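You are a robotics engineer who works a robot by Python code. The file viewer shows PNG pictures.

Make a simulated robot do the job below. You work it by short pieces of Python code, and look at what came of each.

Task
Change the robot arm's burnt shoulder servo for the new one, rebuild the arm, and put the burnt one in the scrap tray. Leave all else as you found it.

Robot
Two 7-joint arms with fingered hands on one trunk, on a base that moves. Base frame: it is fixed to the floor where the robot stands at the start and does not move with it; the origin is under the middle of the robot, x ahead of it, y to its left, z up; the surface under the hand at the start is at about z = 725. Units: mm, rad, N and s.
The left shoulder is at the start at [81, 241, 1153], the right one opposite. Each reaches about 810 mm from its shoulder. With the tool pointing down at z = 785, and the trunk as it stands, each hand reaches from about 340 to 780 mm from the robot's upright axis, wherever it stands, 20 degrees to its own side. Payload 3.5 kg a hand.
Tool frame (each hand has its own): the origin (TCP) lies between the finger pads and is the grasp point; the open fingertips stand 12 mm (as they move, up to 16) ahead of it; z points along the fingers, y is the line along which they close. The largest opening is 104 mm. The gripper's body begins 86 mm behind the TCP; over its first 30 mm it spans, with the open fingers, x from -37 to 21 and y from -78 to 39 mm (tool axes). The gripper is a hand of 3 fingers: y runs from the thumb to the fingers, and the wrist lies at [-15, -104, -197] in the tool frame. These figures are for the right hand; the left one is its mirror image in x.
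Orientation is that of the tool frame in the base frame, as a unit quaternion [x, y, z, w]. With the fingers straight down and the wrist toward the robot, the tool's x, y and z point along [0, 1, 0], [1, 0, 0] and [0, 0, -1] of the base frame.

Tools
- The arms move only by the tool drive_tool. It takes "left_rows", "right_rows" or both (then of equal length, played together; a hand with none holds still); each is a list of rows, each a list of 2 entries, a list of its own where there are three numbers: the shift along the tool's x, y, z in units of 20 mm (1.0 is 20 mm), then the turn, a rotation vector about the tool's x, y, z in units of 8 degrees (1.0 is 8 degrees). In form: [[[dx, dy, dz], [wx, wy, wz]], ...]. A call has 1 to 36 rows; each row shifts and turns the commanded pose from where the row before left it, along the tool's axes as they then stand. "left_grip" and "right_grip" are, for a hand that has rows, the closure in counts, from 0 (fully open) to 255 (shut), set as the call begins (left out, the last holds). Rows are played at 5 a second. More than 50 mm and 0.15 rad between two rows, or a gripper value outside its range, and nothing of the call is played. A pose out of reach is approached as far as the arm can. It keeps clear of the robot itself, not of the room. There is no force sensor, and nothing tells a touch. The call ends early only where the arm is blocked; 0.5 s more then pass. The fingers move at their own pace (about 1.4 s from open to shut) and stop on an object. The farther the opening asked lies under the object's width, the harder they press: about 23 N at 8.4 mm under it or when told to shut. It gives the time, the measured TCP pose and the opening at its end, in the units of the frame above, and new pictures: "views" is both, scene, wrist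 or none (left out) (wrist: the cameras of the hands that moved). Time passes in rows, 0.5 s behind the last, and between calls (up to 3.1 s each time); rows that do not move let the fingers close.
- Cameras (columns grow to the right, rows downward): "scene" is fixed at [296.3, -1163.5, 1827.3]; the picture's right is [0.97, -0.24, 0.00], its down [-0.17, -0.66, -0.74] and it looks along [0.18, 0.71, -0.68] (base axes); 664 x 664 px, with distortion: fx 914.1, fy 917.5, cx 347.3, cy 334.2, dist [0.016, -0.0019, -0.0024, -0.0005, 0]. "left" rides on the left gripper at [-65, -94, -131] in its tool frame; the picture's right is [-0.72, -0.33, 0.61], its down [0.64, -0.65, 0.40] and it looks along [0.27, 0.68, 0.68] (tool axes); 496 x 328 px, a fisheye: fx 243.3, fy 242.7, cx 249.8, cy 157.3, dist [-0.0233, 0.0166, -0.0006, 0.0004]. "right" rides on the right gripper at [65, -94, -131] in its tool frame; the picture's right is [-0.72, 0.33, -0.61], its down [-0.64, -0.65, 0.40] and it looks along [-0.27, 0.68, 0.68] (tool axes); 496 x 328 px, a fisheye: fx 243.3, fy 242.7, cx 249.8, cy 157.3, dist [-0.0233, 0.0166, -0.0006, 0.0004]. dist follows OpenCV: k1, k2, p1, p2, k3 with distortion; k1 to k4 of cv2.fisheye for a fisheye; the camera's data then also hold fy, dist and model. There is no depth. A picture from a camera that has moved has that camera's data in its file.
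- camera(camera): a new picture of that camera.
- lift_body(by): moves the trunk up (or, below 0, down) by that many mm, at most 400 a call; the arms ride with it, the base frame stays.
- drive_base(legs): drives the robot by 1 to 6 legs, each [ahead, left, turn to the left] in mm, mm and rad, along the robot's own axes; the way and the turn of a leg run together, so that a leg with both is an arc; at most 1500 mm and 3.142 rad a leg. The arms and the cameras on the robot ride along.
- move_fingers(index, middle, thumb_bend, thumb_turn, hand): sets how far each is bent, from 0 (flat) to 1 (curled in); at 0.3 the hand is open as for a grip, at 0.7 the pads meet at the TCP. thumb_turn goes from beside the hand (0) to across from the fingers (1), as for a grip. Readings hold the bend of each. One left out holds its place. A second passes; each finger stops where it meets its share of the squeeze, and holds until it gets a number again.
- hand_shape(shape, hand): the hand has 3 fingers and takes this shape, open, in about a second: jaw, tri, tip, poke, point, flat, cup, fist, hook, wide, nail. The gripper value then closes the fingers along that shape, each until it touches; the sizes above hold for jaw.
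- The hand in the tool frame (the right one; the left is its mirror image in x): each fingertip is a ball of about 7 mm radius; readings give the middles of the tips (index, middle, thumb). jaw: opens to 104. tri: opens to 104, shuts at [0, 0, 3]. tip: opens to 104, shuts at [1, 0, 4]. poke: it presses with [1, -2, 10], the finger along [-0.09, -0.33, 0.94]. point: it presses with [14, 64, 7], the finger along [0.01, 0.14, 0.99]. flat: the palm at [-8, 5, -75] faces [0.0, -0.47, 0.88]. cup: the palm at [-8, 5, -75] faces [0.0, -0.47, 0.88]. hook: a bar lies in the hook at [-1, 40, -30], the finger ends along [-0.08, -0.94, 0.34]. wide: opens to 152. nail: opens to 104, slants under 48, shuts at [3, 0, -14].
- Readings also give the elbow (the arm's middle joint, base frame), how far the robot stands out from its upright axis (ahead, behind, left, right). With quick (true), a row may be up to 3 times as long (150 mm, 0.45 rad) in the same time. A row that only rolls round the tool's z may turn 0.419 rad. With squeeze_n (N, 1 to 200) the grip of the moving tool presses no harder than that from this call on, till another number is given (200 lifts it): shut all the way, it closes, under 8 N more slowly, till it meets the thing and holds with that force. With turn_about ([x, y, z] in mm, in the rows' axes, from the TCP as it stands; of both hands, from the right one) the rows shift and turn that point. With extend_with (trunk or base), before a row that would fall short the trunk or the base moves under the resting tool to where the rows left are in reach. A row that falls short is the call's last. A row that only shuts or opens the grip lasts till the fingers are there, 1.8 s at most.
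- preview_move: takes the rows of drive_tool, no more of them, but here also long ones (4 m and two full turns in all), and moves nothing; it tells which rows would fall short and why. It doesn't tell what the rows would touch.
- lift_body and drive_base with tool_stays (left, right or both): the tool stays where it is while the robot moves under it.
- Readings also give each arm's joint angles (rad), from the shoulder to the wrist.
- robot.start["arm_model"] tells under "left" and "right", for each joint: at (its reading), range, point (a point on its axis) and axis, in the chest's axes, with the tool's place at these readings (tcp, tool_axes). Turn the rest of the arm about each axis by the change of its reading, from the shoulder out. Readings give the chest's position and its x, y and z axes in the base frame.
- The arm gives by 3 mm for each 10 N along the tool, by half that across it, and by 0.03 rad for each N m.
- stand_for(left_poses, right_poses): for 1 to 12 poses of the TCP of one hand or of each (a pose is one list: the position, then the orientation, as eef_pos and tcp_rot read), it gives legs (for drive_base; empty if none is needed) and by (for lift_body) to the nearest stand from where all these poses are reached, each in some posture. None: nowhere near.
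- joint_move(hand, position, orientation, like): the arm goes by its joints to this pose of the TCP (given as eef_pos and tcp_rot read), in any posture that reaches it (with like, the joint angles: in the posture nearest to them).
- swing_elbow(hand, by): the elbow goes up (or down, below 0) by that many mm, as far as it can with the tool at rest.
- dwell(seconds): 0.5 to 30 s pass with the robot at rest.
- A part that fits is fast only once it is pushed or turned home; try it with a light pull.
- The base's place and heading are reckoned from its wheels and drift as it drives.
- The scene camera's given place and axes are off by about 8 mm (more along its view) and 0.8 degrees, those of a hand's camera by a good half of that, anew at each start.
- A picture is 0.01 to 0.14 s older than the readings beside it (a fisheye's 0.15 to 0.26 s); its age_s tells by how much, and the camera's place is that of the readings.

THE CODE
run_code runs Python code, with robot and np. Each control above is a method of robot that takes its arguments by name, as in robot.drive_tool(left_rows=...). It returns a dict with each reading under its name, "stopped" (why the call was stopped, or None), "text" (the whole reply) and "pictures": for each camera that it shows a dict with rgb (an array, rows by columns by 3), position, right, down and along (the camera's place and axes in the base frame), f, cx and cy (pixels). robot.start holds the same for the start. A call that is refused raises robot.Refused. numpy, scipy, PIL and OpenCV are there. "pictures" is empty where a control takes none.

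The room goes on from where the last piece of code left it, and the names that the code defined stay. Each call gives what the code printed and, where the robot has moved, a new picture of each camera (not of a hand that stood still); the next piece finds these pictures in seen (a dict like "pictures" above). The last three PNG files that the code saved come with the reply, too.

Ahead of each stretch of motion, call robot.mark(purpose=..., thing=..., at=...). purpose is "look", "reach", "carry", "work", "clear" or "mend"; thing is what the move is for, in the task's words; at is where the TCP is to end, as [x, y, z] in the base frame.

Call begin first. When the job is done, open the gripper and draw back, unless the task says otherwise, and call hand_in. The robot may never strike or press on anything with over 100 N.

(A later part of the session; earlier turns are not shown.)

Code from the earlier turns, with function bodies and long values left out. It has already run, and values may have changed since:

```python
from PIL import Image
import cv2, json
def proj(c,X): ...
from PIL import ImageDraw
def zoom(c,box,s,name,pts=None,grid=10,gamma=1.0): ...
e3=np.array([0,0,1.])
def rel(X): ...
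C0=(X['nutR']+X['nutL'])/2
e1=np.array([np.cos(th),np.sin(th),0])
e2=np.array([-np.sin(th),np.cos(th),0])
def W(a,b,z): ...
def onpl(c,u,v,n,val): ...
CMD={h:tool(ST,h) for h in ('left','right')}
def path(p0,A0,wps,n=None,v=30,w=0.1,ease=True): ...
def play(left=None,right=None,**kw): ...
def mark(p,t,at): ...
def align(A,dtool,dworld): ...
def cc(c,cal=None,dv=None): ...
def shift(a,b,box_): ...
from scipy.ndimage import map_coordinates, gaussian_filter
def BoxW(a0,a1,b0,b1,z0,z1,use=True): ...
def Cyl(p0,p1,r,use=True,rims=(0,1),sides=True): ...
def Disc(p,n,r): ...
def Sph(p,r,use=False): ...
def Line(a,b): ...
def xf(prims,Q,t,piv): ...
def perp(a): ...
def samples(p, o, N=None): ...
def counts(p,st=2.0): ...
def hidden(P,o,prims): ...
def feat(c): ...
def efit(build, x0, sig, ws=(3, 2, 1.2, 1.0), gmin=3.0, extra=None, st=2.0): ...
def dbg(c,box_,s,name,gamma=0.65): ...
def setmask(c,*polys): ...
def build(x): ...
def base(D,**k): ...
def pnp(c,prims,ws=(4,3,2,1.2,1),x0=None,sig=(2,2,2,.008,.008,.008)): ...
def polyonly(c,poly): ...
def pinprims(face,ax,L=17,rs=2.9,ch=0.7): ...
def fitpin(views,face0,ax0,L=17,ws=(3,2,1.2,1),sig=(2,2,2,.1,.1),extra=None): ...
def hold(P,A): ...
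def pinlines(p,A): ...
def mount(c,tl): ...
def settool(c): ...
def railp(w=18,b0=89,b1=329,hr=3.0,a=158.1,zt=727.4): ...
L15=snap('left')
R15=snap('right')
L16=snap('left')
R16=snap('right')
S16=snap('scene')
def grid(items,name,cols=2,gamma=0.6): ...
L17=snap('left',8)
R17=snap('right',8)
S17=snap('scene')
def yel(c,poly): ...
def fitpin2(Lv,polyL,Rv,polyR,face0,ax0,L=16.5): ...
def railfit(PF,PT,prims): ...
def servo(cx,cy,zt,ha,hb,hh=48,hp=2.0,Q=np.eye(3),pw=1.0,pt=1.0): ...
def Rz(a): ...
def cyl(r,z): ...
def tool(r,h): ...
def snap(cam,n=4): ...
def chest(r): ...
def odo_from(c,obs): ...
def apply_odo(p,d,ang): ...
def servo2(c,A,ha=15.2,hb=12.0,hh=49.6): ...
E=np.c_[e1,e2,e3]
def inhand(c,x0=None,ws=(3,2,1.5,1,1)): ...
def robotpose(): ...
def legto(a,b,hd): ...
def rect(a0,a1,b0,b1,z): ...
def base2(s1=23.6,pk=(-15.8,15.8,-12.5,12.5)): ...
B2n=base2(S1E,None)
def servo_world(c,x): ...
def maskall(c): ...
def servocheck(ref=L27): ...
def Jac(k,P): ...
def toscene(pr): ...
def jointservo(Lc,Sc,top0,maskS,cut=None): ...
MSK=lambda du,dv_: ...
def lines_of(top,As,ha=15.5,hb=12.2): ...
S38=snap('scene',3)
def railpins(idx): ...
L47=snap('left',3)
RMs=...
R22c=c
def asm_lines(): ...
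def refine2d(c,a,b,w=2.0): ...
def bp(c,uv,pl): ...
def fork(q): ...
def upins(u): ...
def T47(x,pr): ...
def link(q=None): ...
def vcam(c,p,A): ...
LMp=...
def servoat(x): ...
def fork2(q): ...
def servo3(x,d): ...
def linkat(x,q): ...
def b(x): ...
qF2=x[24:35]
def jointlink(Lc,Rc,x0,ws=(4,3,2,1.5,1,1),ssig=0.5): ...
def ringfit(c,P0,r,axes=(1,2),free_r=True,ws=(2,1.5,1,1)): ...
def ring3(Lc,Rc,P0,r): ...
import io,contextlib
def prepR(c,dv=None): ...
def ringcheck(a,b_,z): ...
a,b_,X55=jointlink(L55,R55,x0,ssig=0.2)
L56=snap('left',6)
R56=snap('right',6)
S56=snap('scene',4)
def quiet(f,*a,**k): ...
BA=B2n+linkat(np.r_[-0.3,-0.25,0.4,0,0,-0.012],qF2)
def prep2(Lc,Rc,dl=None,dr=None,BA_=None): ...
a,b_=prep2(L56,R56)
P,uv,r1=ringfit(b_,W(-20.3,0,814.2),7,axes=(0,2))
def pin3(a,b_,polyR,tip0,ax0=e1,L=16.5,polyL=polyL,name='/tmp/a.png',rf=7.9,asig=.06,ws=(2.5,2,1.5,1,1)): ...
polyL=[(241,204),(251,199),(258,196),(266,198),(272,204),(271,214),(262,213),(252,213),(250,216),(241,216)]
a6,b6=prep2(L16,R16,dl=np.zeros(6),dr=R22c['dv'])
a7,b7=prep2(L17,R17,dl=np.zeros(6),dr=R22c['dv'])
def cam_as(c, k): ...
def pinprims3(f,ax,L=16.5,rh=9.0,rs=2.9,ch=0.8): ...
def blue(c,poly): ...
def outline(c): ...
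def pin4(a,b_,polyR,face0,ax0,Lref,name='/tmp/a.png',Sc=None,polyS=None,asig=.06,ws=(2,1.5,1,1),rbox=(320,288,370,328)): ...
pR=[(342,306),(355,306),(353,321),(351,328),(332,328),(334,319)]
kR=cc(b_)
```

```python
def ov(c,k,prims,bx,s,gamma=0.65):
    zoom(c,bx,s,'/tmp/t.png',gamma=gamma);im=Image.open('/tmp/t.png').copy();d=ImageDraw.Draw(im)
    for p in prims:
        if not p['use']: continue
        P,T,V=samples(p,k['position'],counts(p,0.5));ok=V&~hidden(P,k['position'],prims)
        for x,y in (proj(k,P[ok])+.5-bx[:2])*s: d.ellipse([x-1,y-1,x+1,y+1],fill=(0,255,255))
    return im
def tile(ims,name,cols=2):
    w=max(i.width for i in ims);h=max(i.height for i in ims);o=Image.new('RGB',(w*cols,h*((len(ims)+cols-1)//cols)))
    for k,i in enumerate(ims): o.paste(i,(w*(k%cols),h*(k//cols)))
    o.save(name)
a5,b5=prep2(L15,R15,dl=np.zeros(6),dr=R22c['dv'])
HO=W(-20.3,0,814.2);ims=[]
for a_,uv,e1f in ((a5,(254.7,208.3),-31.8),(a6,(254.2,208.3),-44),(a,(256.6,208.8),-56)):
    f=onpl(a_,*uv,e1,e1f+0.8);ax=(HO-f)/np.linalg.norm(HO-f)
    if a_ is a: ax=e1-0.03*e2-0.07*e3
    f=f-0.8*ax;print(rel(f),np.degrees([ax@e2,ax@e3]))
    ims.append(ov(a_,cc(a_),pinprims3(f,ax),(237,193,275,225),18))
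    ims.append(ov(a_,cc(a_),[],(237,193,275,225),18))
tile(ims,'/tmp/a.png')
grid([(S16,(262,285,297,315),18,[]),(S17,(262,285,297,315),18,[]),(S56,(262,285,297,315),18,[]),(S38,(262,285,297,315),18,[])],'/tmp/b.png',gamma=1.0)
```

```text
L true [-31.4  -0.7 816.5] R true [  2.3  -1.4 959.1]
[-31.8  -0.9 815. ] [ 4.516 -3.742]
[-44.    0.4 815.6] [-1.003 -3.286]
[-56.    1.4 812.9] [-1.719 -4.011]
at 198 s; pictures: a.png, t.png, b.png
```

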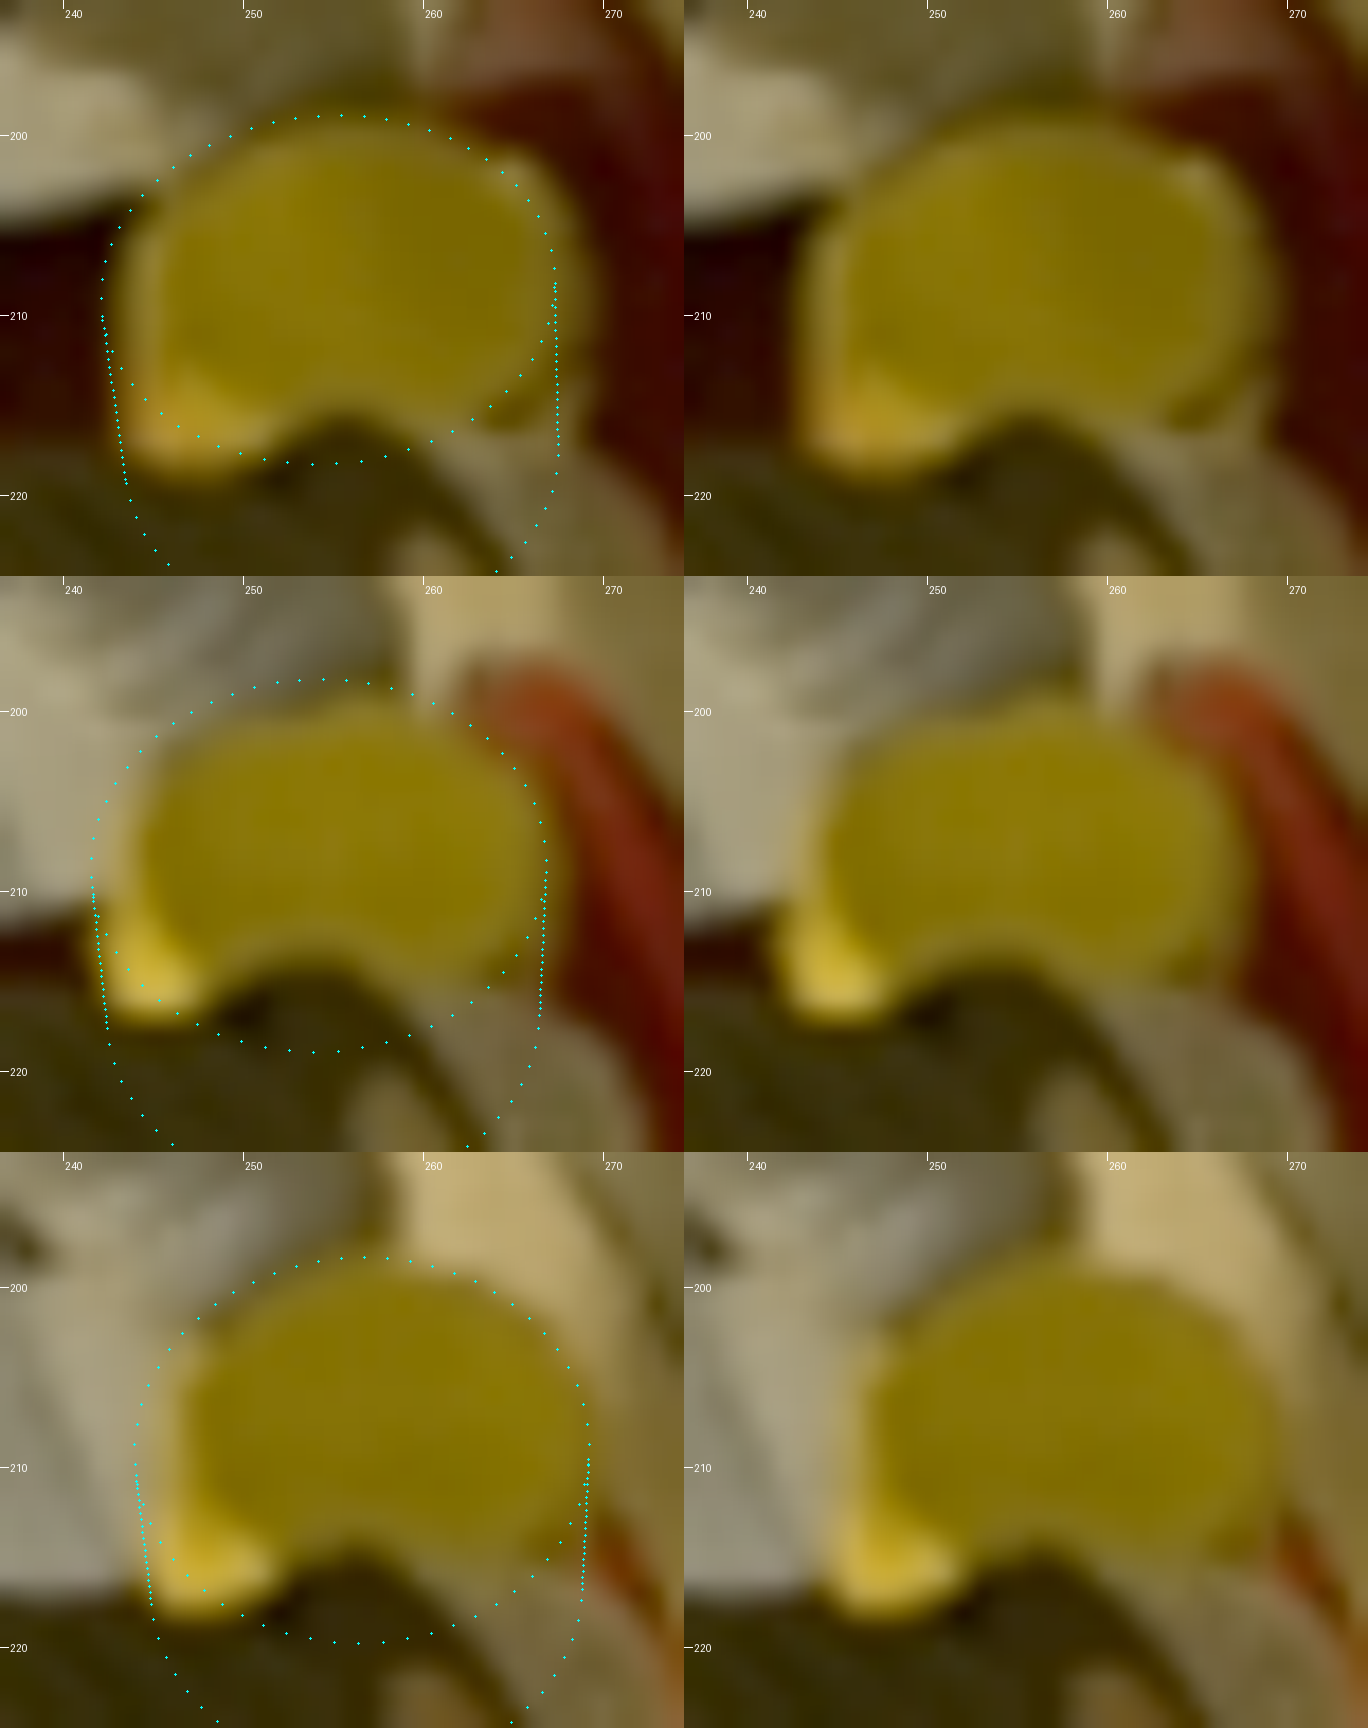

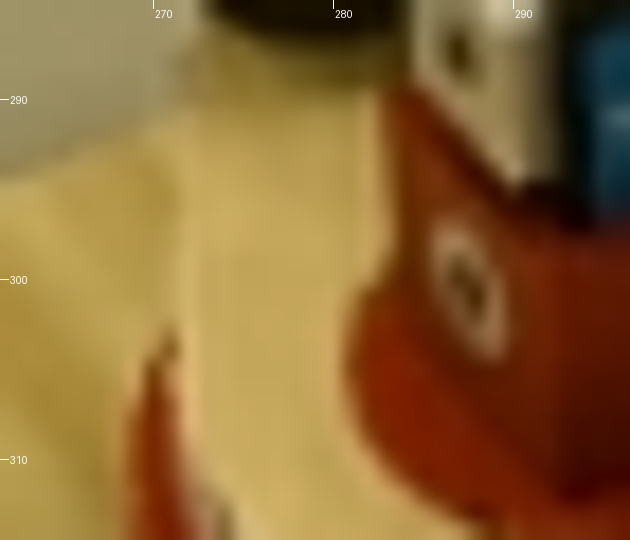

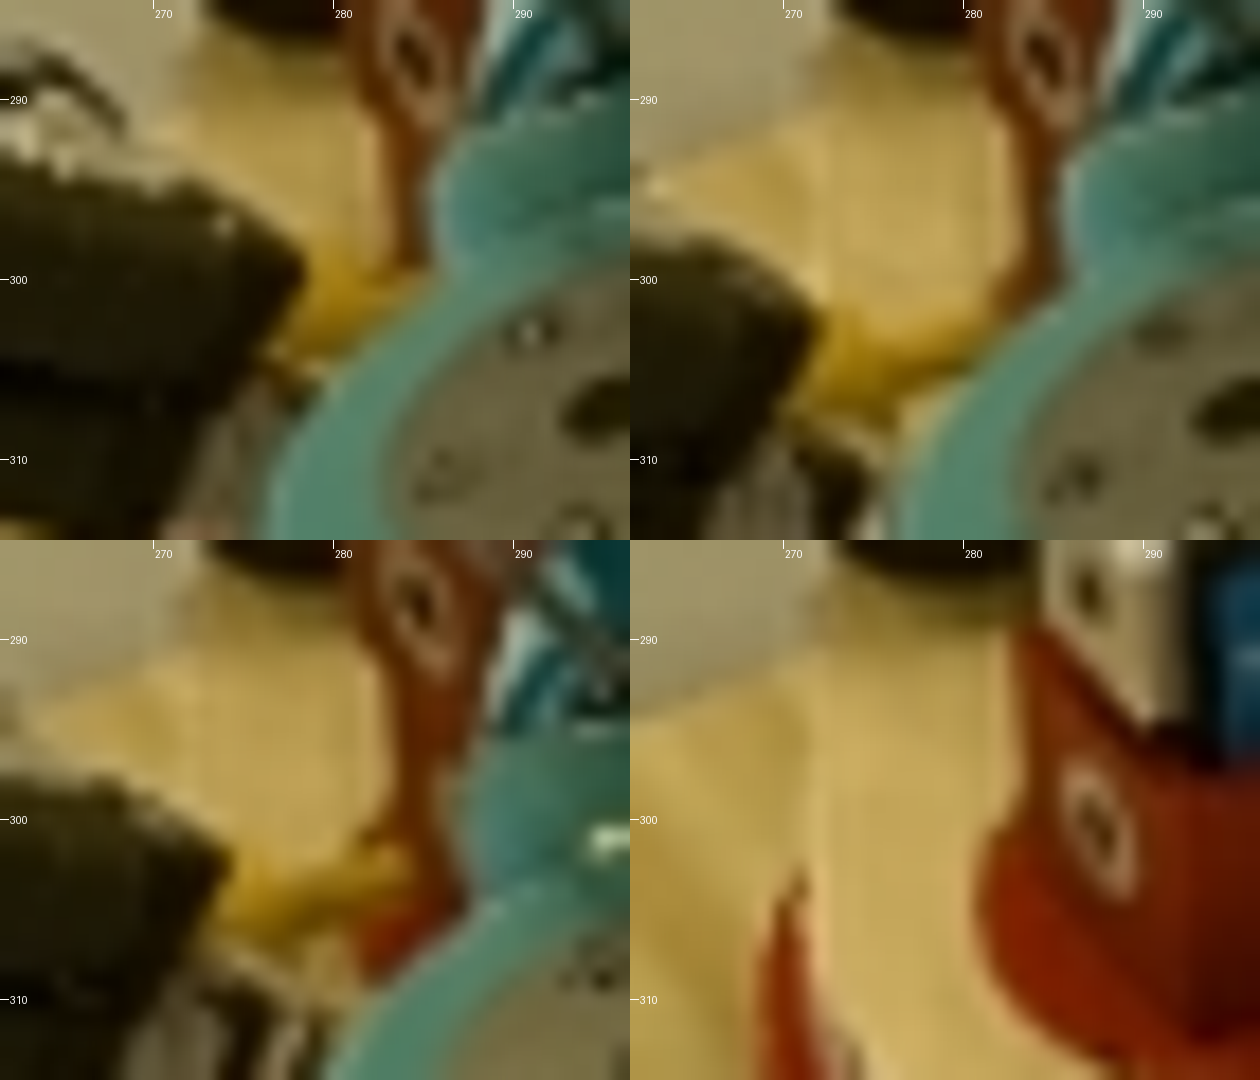

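```python
def retarget(tip,ax,tip_new,ax_new=e1):
    # move the commanded pose rigidly so that the measured pin goes to the wanted line
    pc,Ac=CMD['left'];pt=cc(a)['true'][0];Q=align(np.eye(3),ax,ax_new)
    return pc+(tip_new+Q@(pt-tip)-pt),Q@Ac
ax=e1+np.radians(-2)*e2+np.radians(-3)*e3;ax/=np.linalg.norm(ax)
T2,Rp2=retarget(W(-27.6,0.6,811.4),ax,W(-22.6,0.1,814.35));print(rel(T2))
ps=path(*CMD['left'],[(T2,Rp2)],n=4)
r=play(left=ps+[ps[-1]]*2)
L57=snap('left',6);R57=snap('right',6);S57=snap('scene',6)
a,b_=prep2(L57,R57)
def predpin(a,PF_,PA_):
    p,A=cc(a)['true'];f=p+A@PF_;ax=A@PA_;print('pred face',np.round(E.T@(f-C0),2),'tip',np.round(E.T@(f+28.5*ax-C0),2));return f,ax
a56,b56=prep2(L56,R56);p,A=cc(a56)['true'];PA=A.T@ax;PF=A.T@(W(-27.6,0.6,811.4)-28.5*ax-p);print(PF,PA)
f,ax=predpin(a,PF,PA)
tile([ov(b_,cc(b_),pinprims3(f,ax),(325,288,370,328),16),ov(b_,cc(b_),[],(325,288,370,328),16),ov(a,cc(a),pinprims3(f,ax),(235,190,280,230),16),ov(S57,cc(S57),[],(262,285,297,315),20,gamma=1)],'/tmp/a.png')
```

```text
[-48.5  -1.  817.6]
t 198.8 stopped None chest [58.6, -3.4, 1155.7]
left rel [-48.9  -0.1 818.7] meas-cmd [-0.4  0.9  1.1] rot [0.09 0.04 0.12] w 14.4 tips [[-0.2, 14.4, 3.6], [9.1, -2.4, -56.8], [-0.6, -14.8, 3.2]] q [1.185, 0.41, -1.785, 2.091, -0.159, -1.351, 0.422] elb [-82. 354. 992.]
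L true [-51.   -0.7 817.2] R true [  2.6  -1.7 959.6]
L true [-55.7   0.8 815.6] R true [  2.7  -1.7 959.5]
[-2.278 -0.782  1.568] [0.612 0.038 0.79 ]
pred face [-51.17   0.09 814.42] tip [-22.67  -0.04 814.48]
at 199 s; pictures: scene, left, t.png, a.png
```

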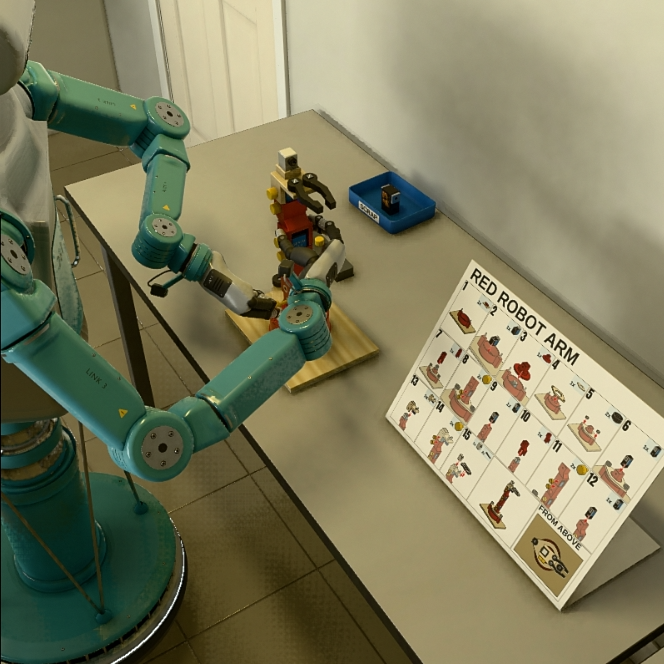

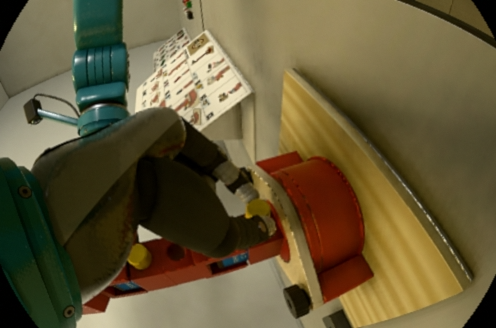

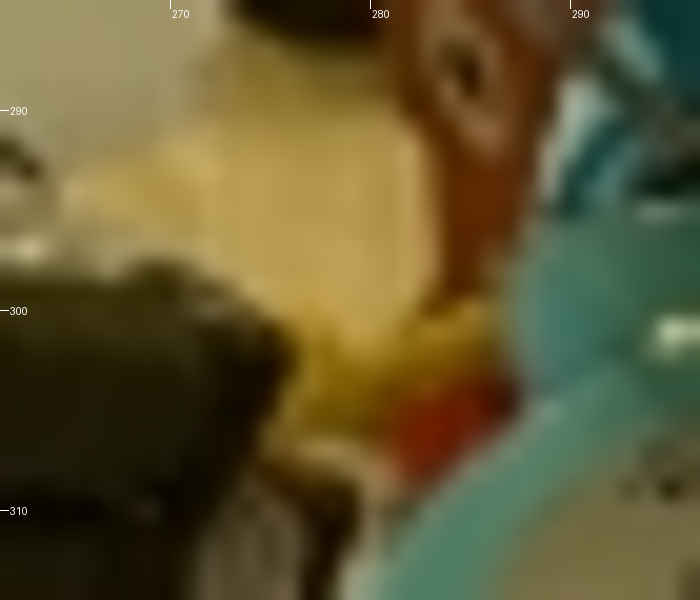

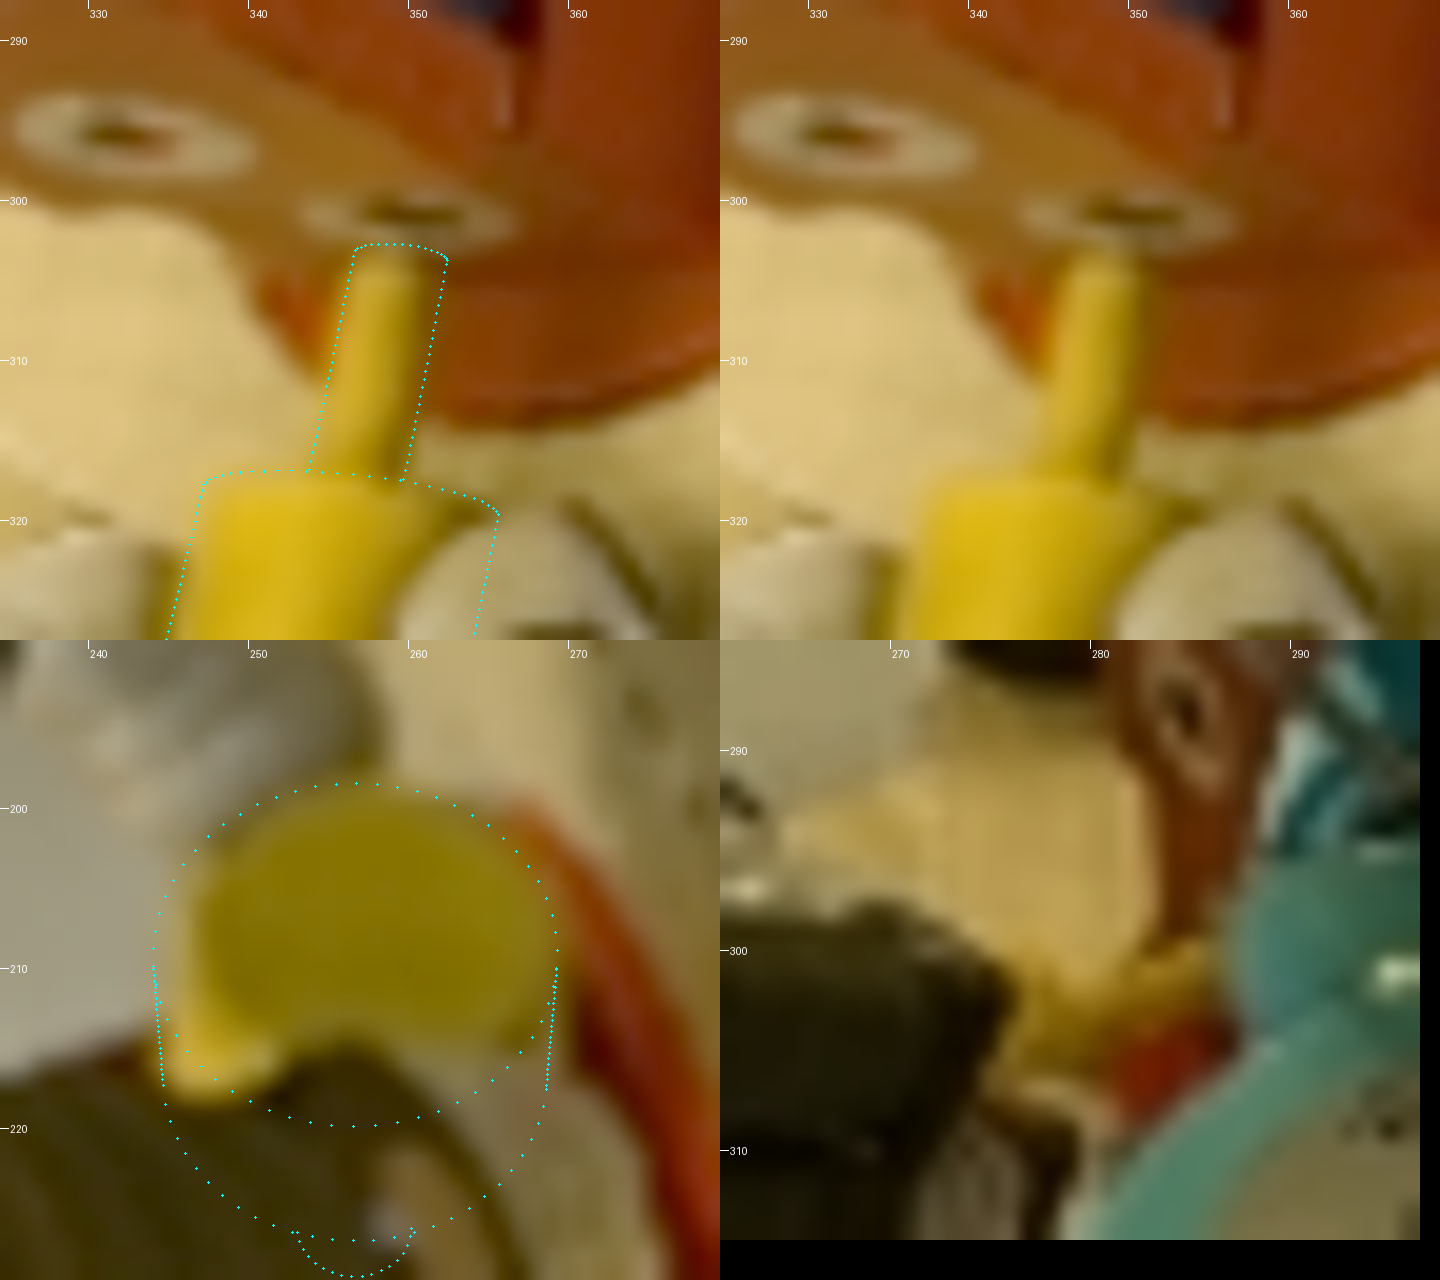

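```python
mark('work','lower shoulder pin',T2+19*e1)
T3=T2+6*e1-0.2*e2
ps=path(*CMD['left'],[(T3,Rp2)],n=4)
r=play(left=ps+[ps[-1]]*2)
L58=snap('left',4);R58=snap('right',4)
a,b_=prep2(L58,R58)
f,ax=predpin(a,PF,PA)
print(shift(L57,L58,(243,197,270,217)),shift(R57,R58,(322,280,362,299)))
tile([ov(b_,cc(b_),pinprims3(f,ax),(325,288,370,328),16),ov(b_,cc(b_),[],(325,288,370,328),16),ov(a,cc(a),pinprims3(f,ax),(235,190,280,230),16)],'/tmp/a.png')
```

```text
t 200.2 stopped None chest [58.6, -3.4, 1155.7]
left rel [-42.6  -0.5 817.8] meas-cmd [-0.   0.7  0.2] rot [ 0.07  0.2  -0.04] w 14.5 tips [[-0.2, 14.4, 3.6], [9.1, -2.4, -56.8], [-0.6, -14.8, 3.2]] q [1.192, 0.417, -1.778, 2.079, -0.15, -1.332, 0.419] elb [-82. 356. 998.]
L true [-44.9  -1.  817.4] R true [  2.9  -1.7 959.4]
pred face [-45.06  -0.24 814.68] tip [-16.56  -0.36 814.7 ]
(array([ 0.77, -0.56], dtype=float32), 0.767) (array([0.09, 0.01], dtype=float32), 0.996)
at 200 s; pictures: scene, left, t.png, a.png
```

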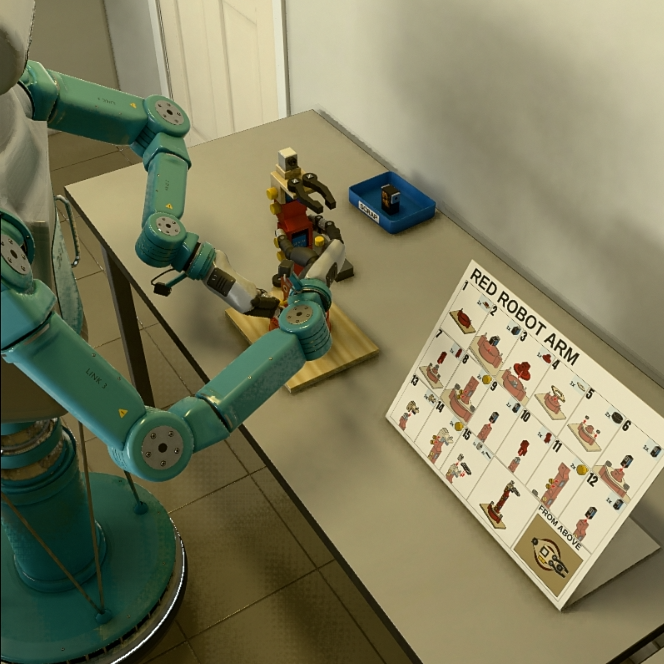

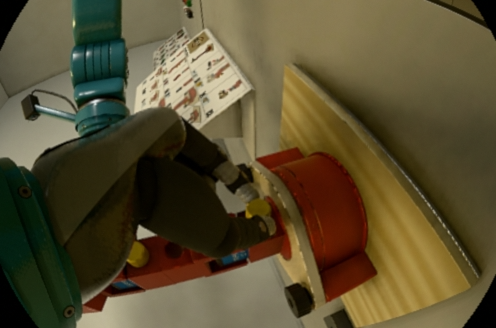

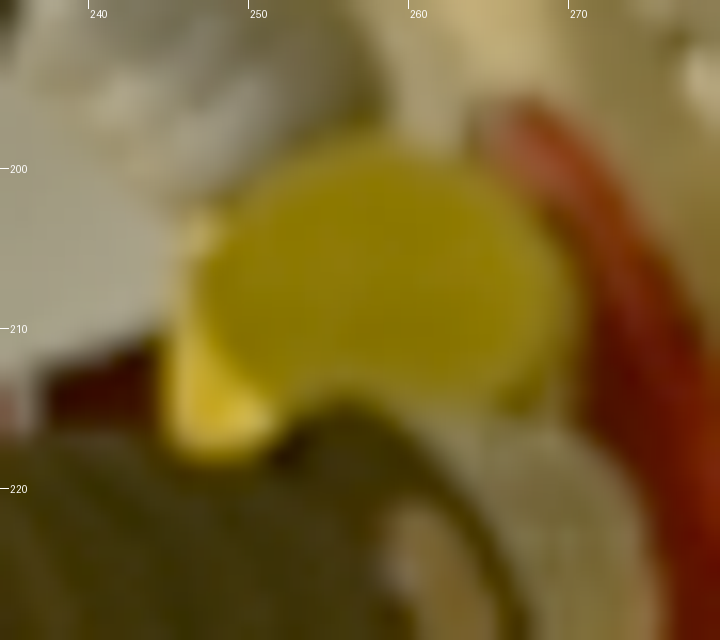

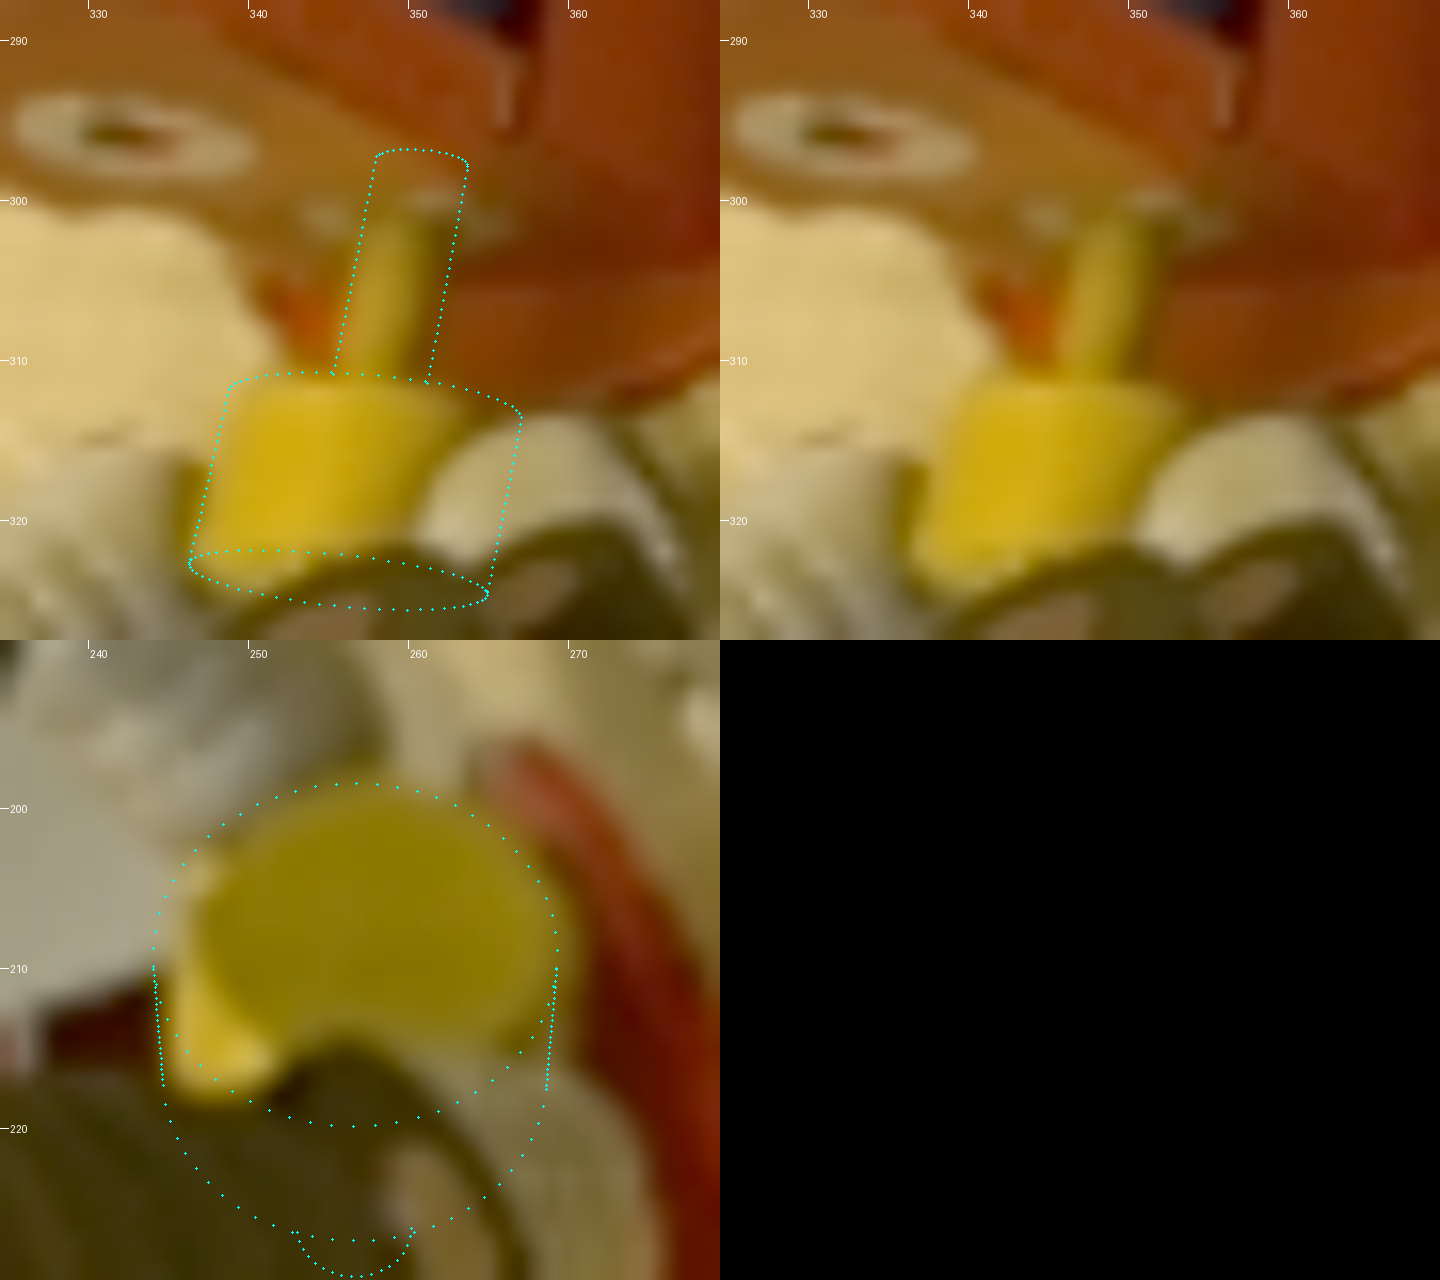

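```python
T4=T3+8*e1+0.3*e2-0.2*e3
ps=path(*CMD['left'],[(T4,Rp2)],n=5)
r=play(left=ps+[ps[-1]]*2,left_grip=255,squeeze_n=16)
L59=snap('left',4);R59=snap('right',4)
a,b_=prep2(L59,R59)
f,ax=predpin(a,PF,PA)
print(shift(R57,R59,(322,280,362,296)))
tile([ov(b_,cc(b_),pinprims3(f,ax),(325,288,370,328),16),ov(b_,cc(b_),[],(325,288,370,328),16),ov(a,cc(a),pinprims3(f,ax),(235,190,280,230),16)],'/tmp/a.png')
```

```text
t 201.9 stopped None chest [58.6, -3.4, 1155.7]
left rel [-35.   -1.  818.1] meas-cmd [-0.5 -0.1  0.7] rot [ 0.07  0.2  -0.04] w 14.0 tips [[-0.1, 14.1, 4.3], [9.1, -1.7, -58.6], [0.6, -14.0, 3.5]] q [1.197, 0.428, -1.773, 2.065, -0.143, -1.304, 0.417] elb [-81. 356. 997.]
L true [-37.2  -0.6 816.7] R true [  2.6  -1.7 959.5]
pred face [-37.36   0.22 813.93] tip [ -8.86   0.07 813.95]
(array([0.02, 0.03], dtype=float32), 0.991)
at 202 s; pictures: scene, left, t.png, a.png
```

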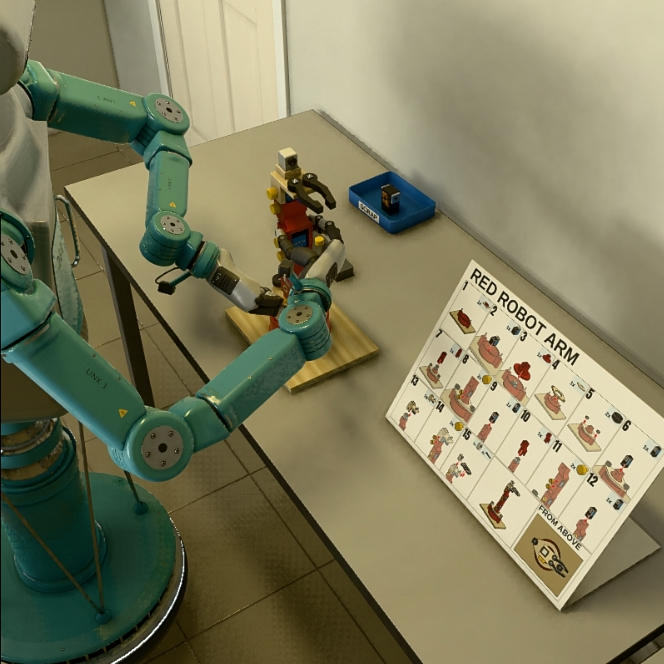

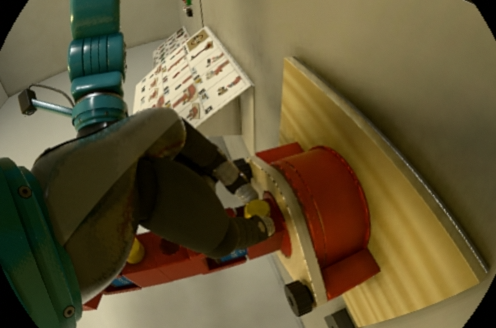

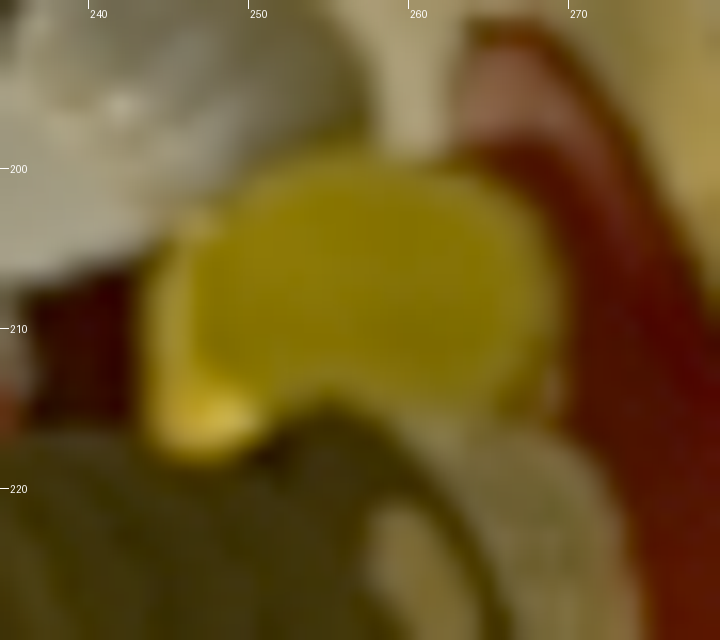

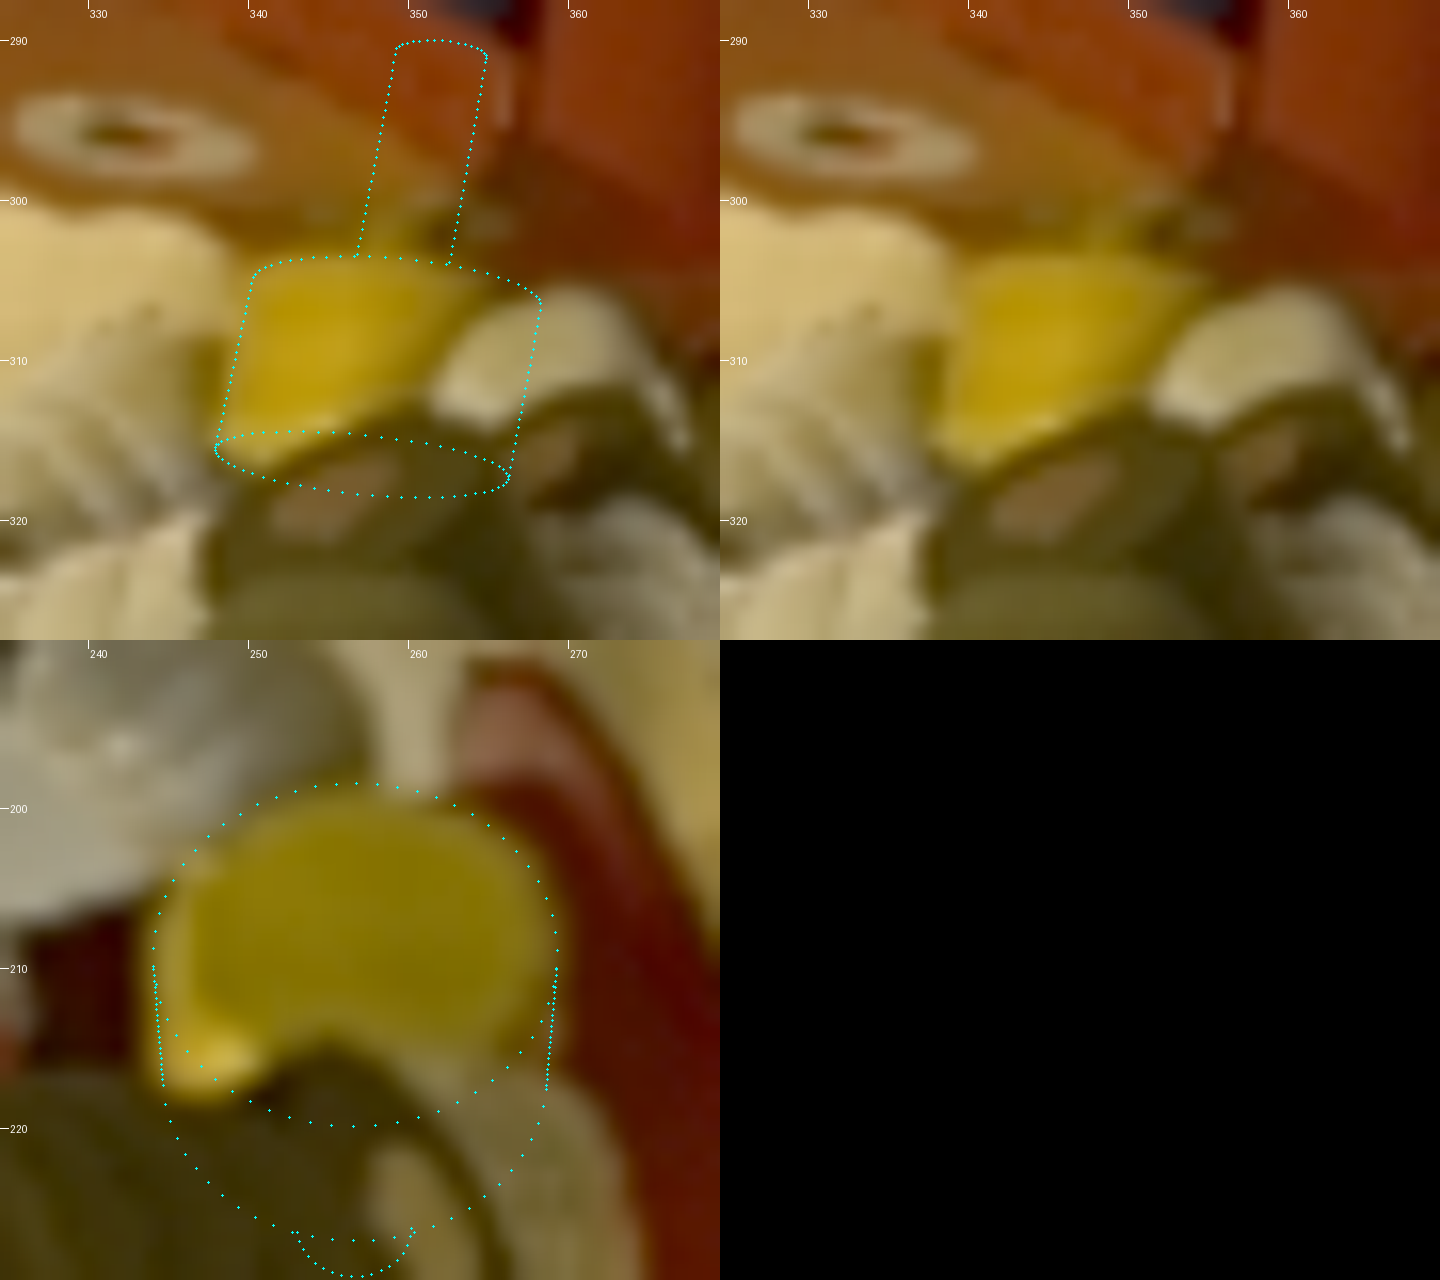

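```python
T5=T4+7.3*e1
ps=path(*CMD['left'],[(T5,Rp2)],n=5)
r=play(left=ps+[ps[-1]]*2)
L60=snap('left',4);R60=snap('right',4);S60=snap('scene',4)
a,b_=prep2(L60,R60)
f,ax=predpin(a,PF,PA)
print(shift(R57,R60,(322,275,362,294)),shift(S57,S60,(300,345,385,395)))
seated=pinprims3(W(-32.3,0,814.3),e1)[:1]
tile([ov(b_,cc(b_),seated,(320,283,370,323),15),ov(b5,cc(b5),seated,(315,281,365,321),15),ov(a,cc(a),seated,(235,190,280,230),15),ov(a5,cc(a5),seated,(235,190,280,230),15)],'/tmp/a.png')
```

```text
t 203.6 stopped None chest [58.4, -3.6, 1155.7]
left rel [-29.4  -0.8 817.2] meas-cmd [-2.2  0.1 -0.2] rot [ 0.06  0.2  -0.29] w 13.9 tips [[-0.2, 13.2, 3.9], [9.1, -1.7, -58.6], [0.1, -13.3, 3.2]] q [1.204, 0.435, -1.766, 2.053, -0.131, -1.281, 0.414] elb [ -80.  357. 1001.]
L true [-30.9  -1.4 817.1] R true [  1.5  -1.7 959.6]
pred face [-31.13  -0.55 814.31] tip [ -2.63  -0.67 814.25]
(array([ 0.22, -0.55], dtype=float32), 0.953) (array([-0.01,  0.03], dtype=float32), 0.999)
at 204 s; pictures: scene, left, t.png, a.png
```

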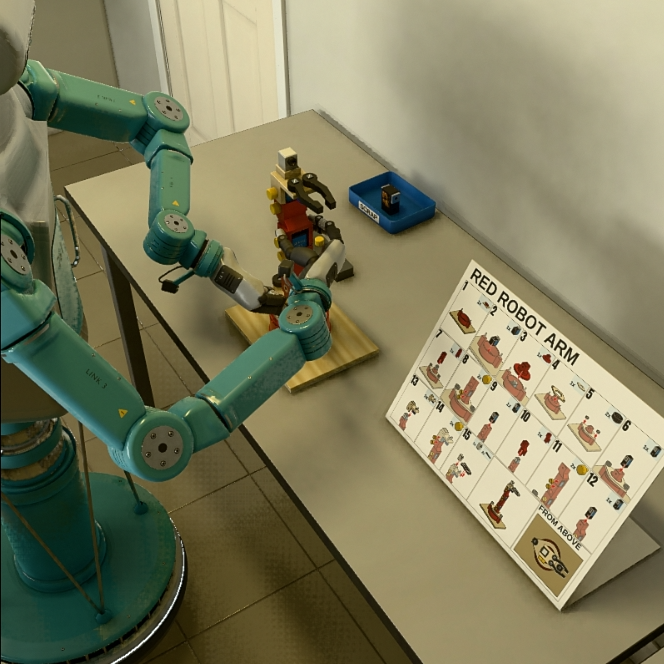

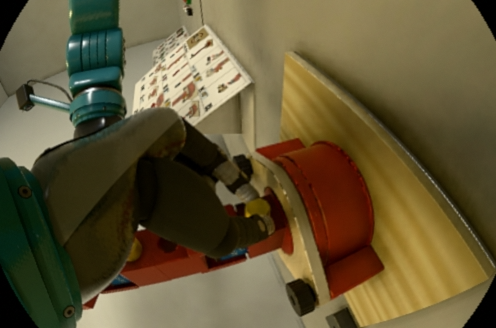

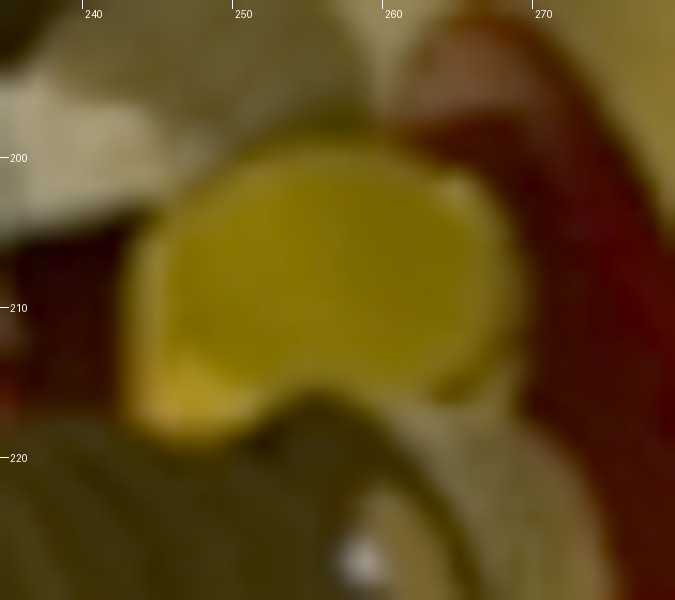

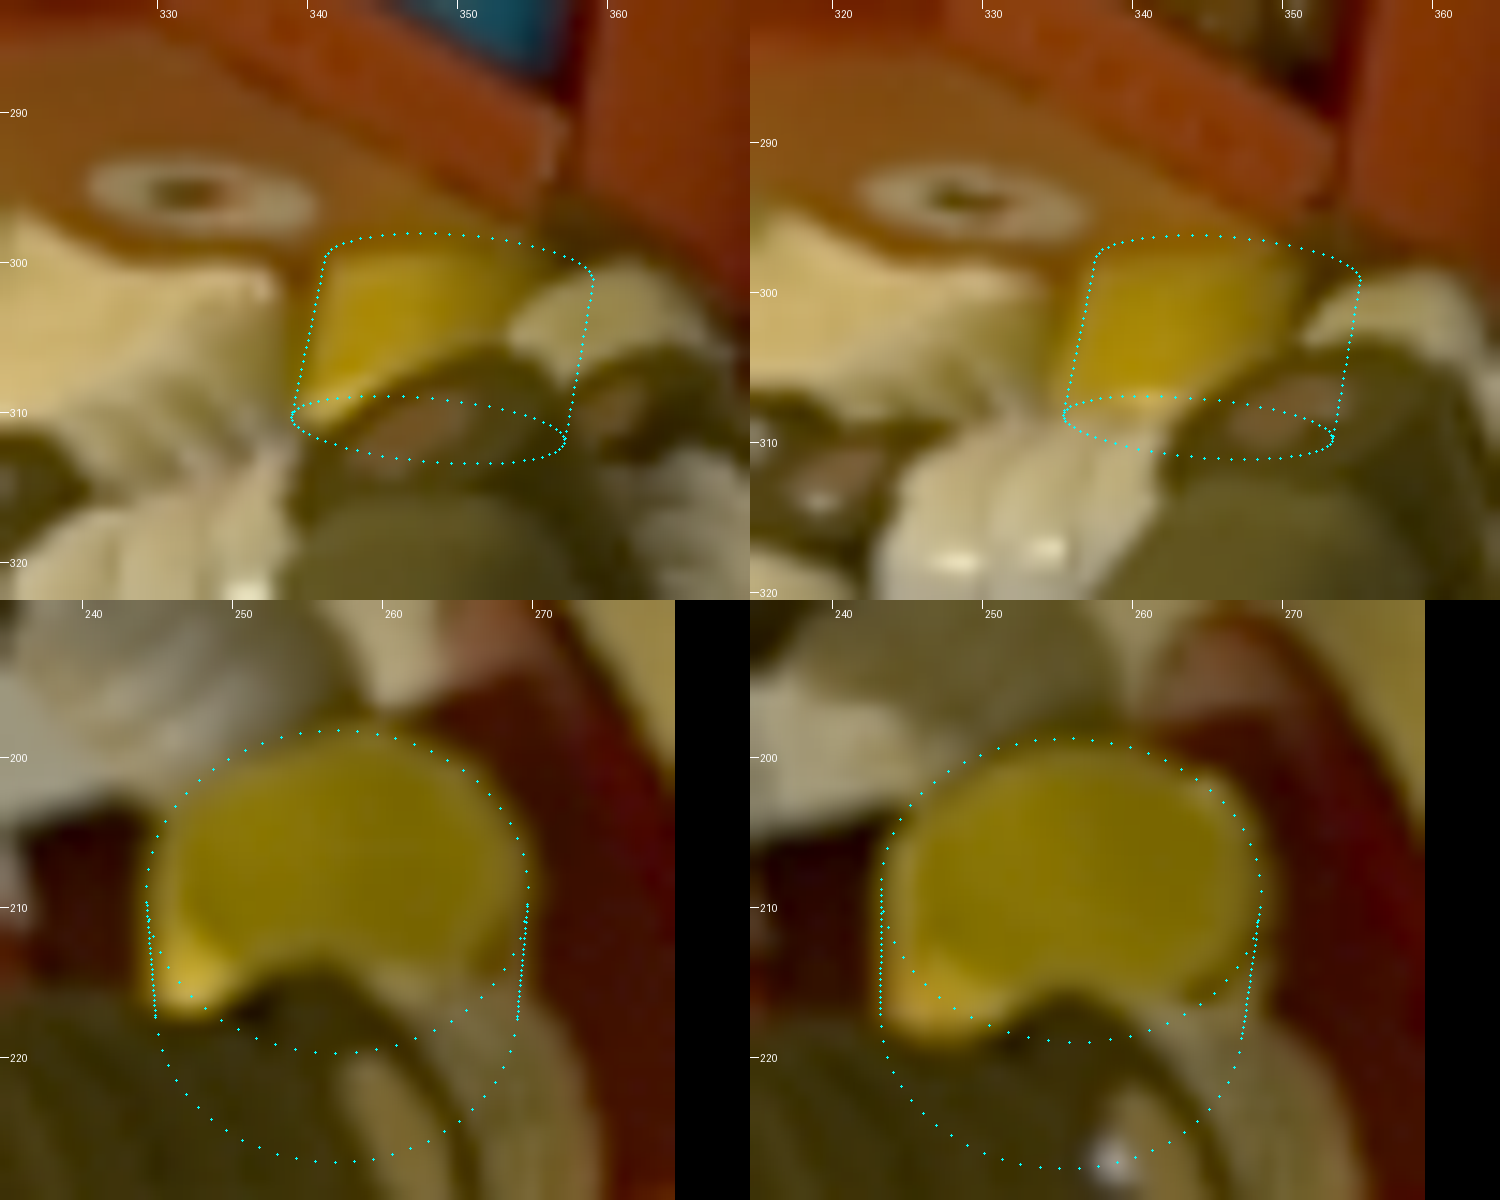

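```python
T6=T5-4.3*e1
ps=path(*CMD['left'],[(T6,Rp2)],n=3)
r=play(left=ps+[ps[-1]]*2)
L61=snap('left',4);R61=snap('right',4)
a,b_=prep2(L61,R61)
f,ax=predpin(a,PF,PA)
print(shift(R57,R61,(322,275,362,294)))
tile([ov(b_,cc(b_),seated,(320,283,370,323),15),ov(R60,cc(b_),[],(320,283,370,323),15),ov(a,cc(a),seated,(235,190,280,230),15),ov(b_,cc(b_),[],(320,283,370,323),15)],'/tmp/a.png')
```

```text
t 204.7 stopped None chest [58.6, -3.4, 1155.8]
left rel [-31.5   0.2 818.3] meas-cmd [-0.   1.1  0.9] rot [ 0.12  0.2  -0.14] w 15.1 tips [[0.2, 13.4, 4.0], [9.0, -2.6, -59.4], [-0.2, -13.7, 3.0]] q [1.211, 0.429, -1.782, 2.059, -0.136, -1.295, 0.426] elb [ -78.  357. 1002.]
L true [-33.7  -0.8 817.2] R true [  1.8  -1.8 959.5]
pred face [-33.93   0.02 814.44] tip [ -5.43  -0.09 814.42]
(array([-0.1 , -0.55], dtype=float32), 0.906)
at 205 s; pictures: scene, t.png, a.png
```

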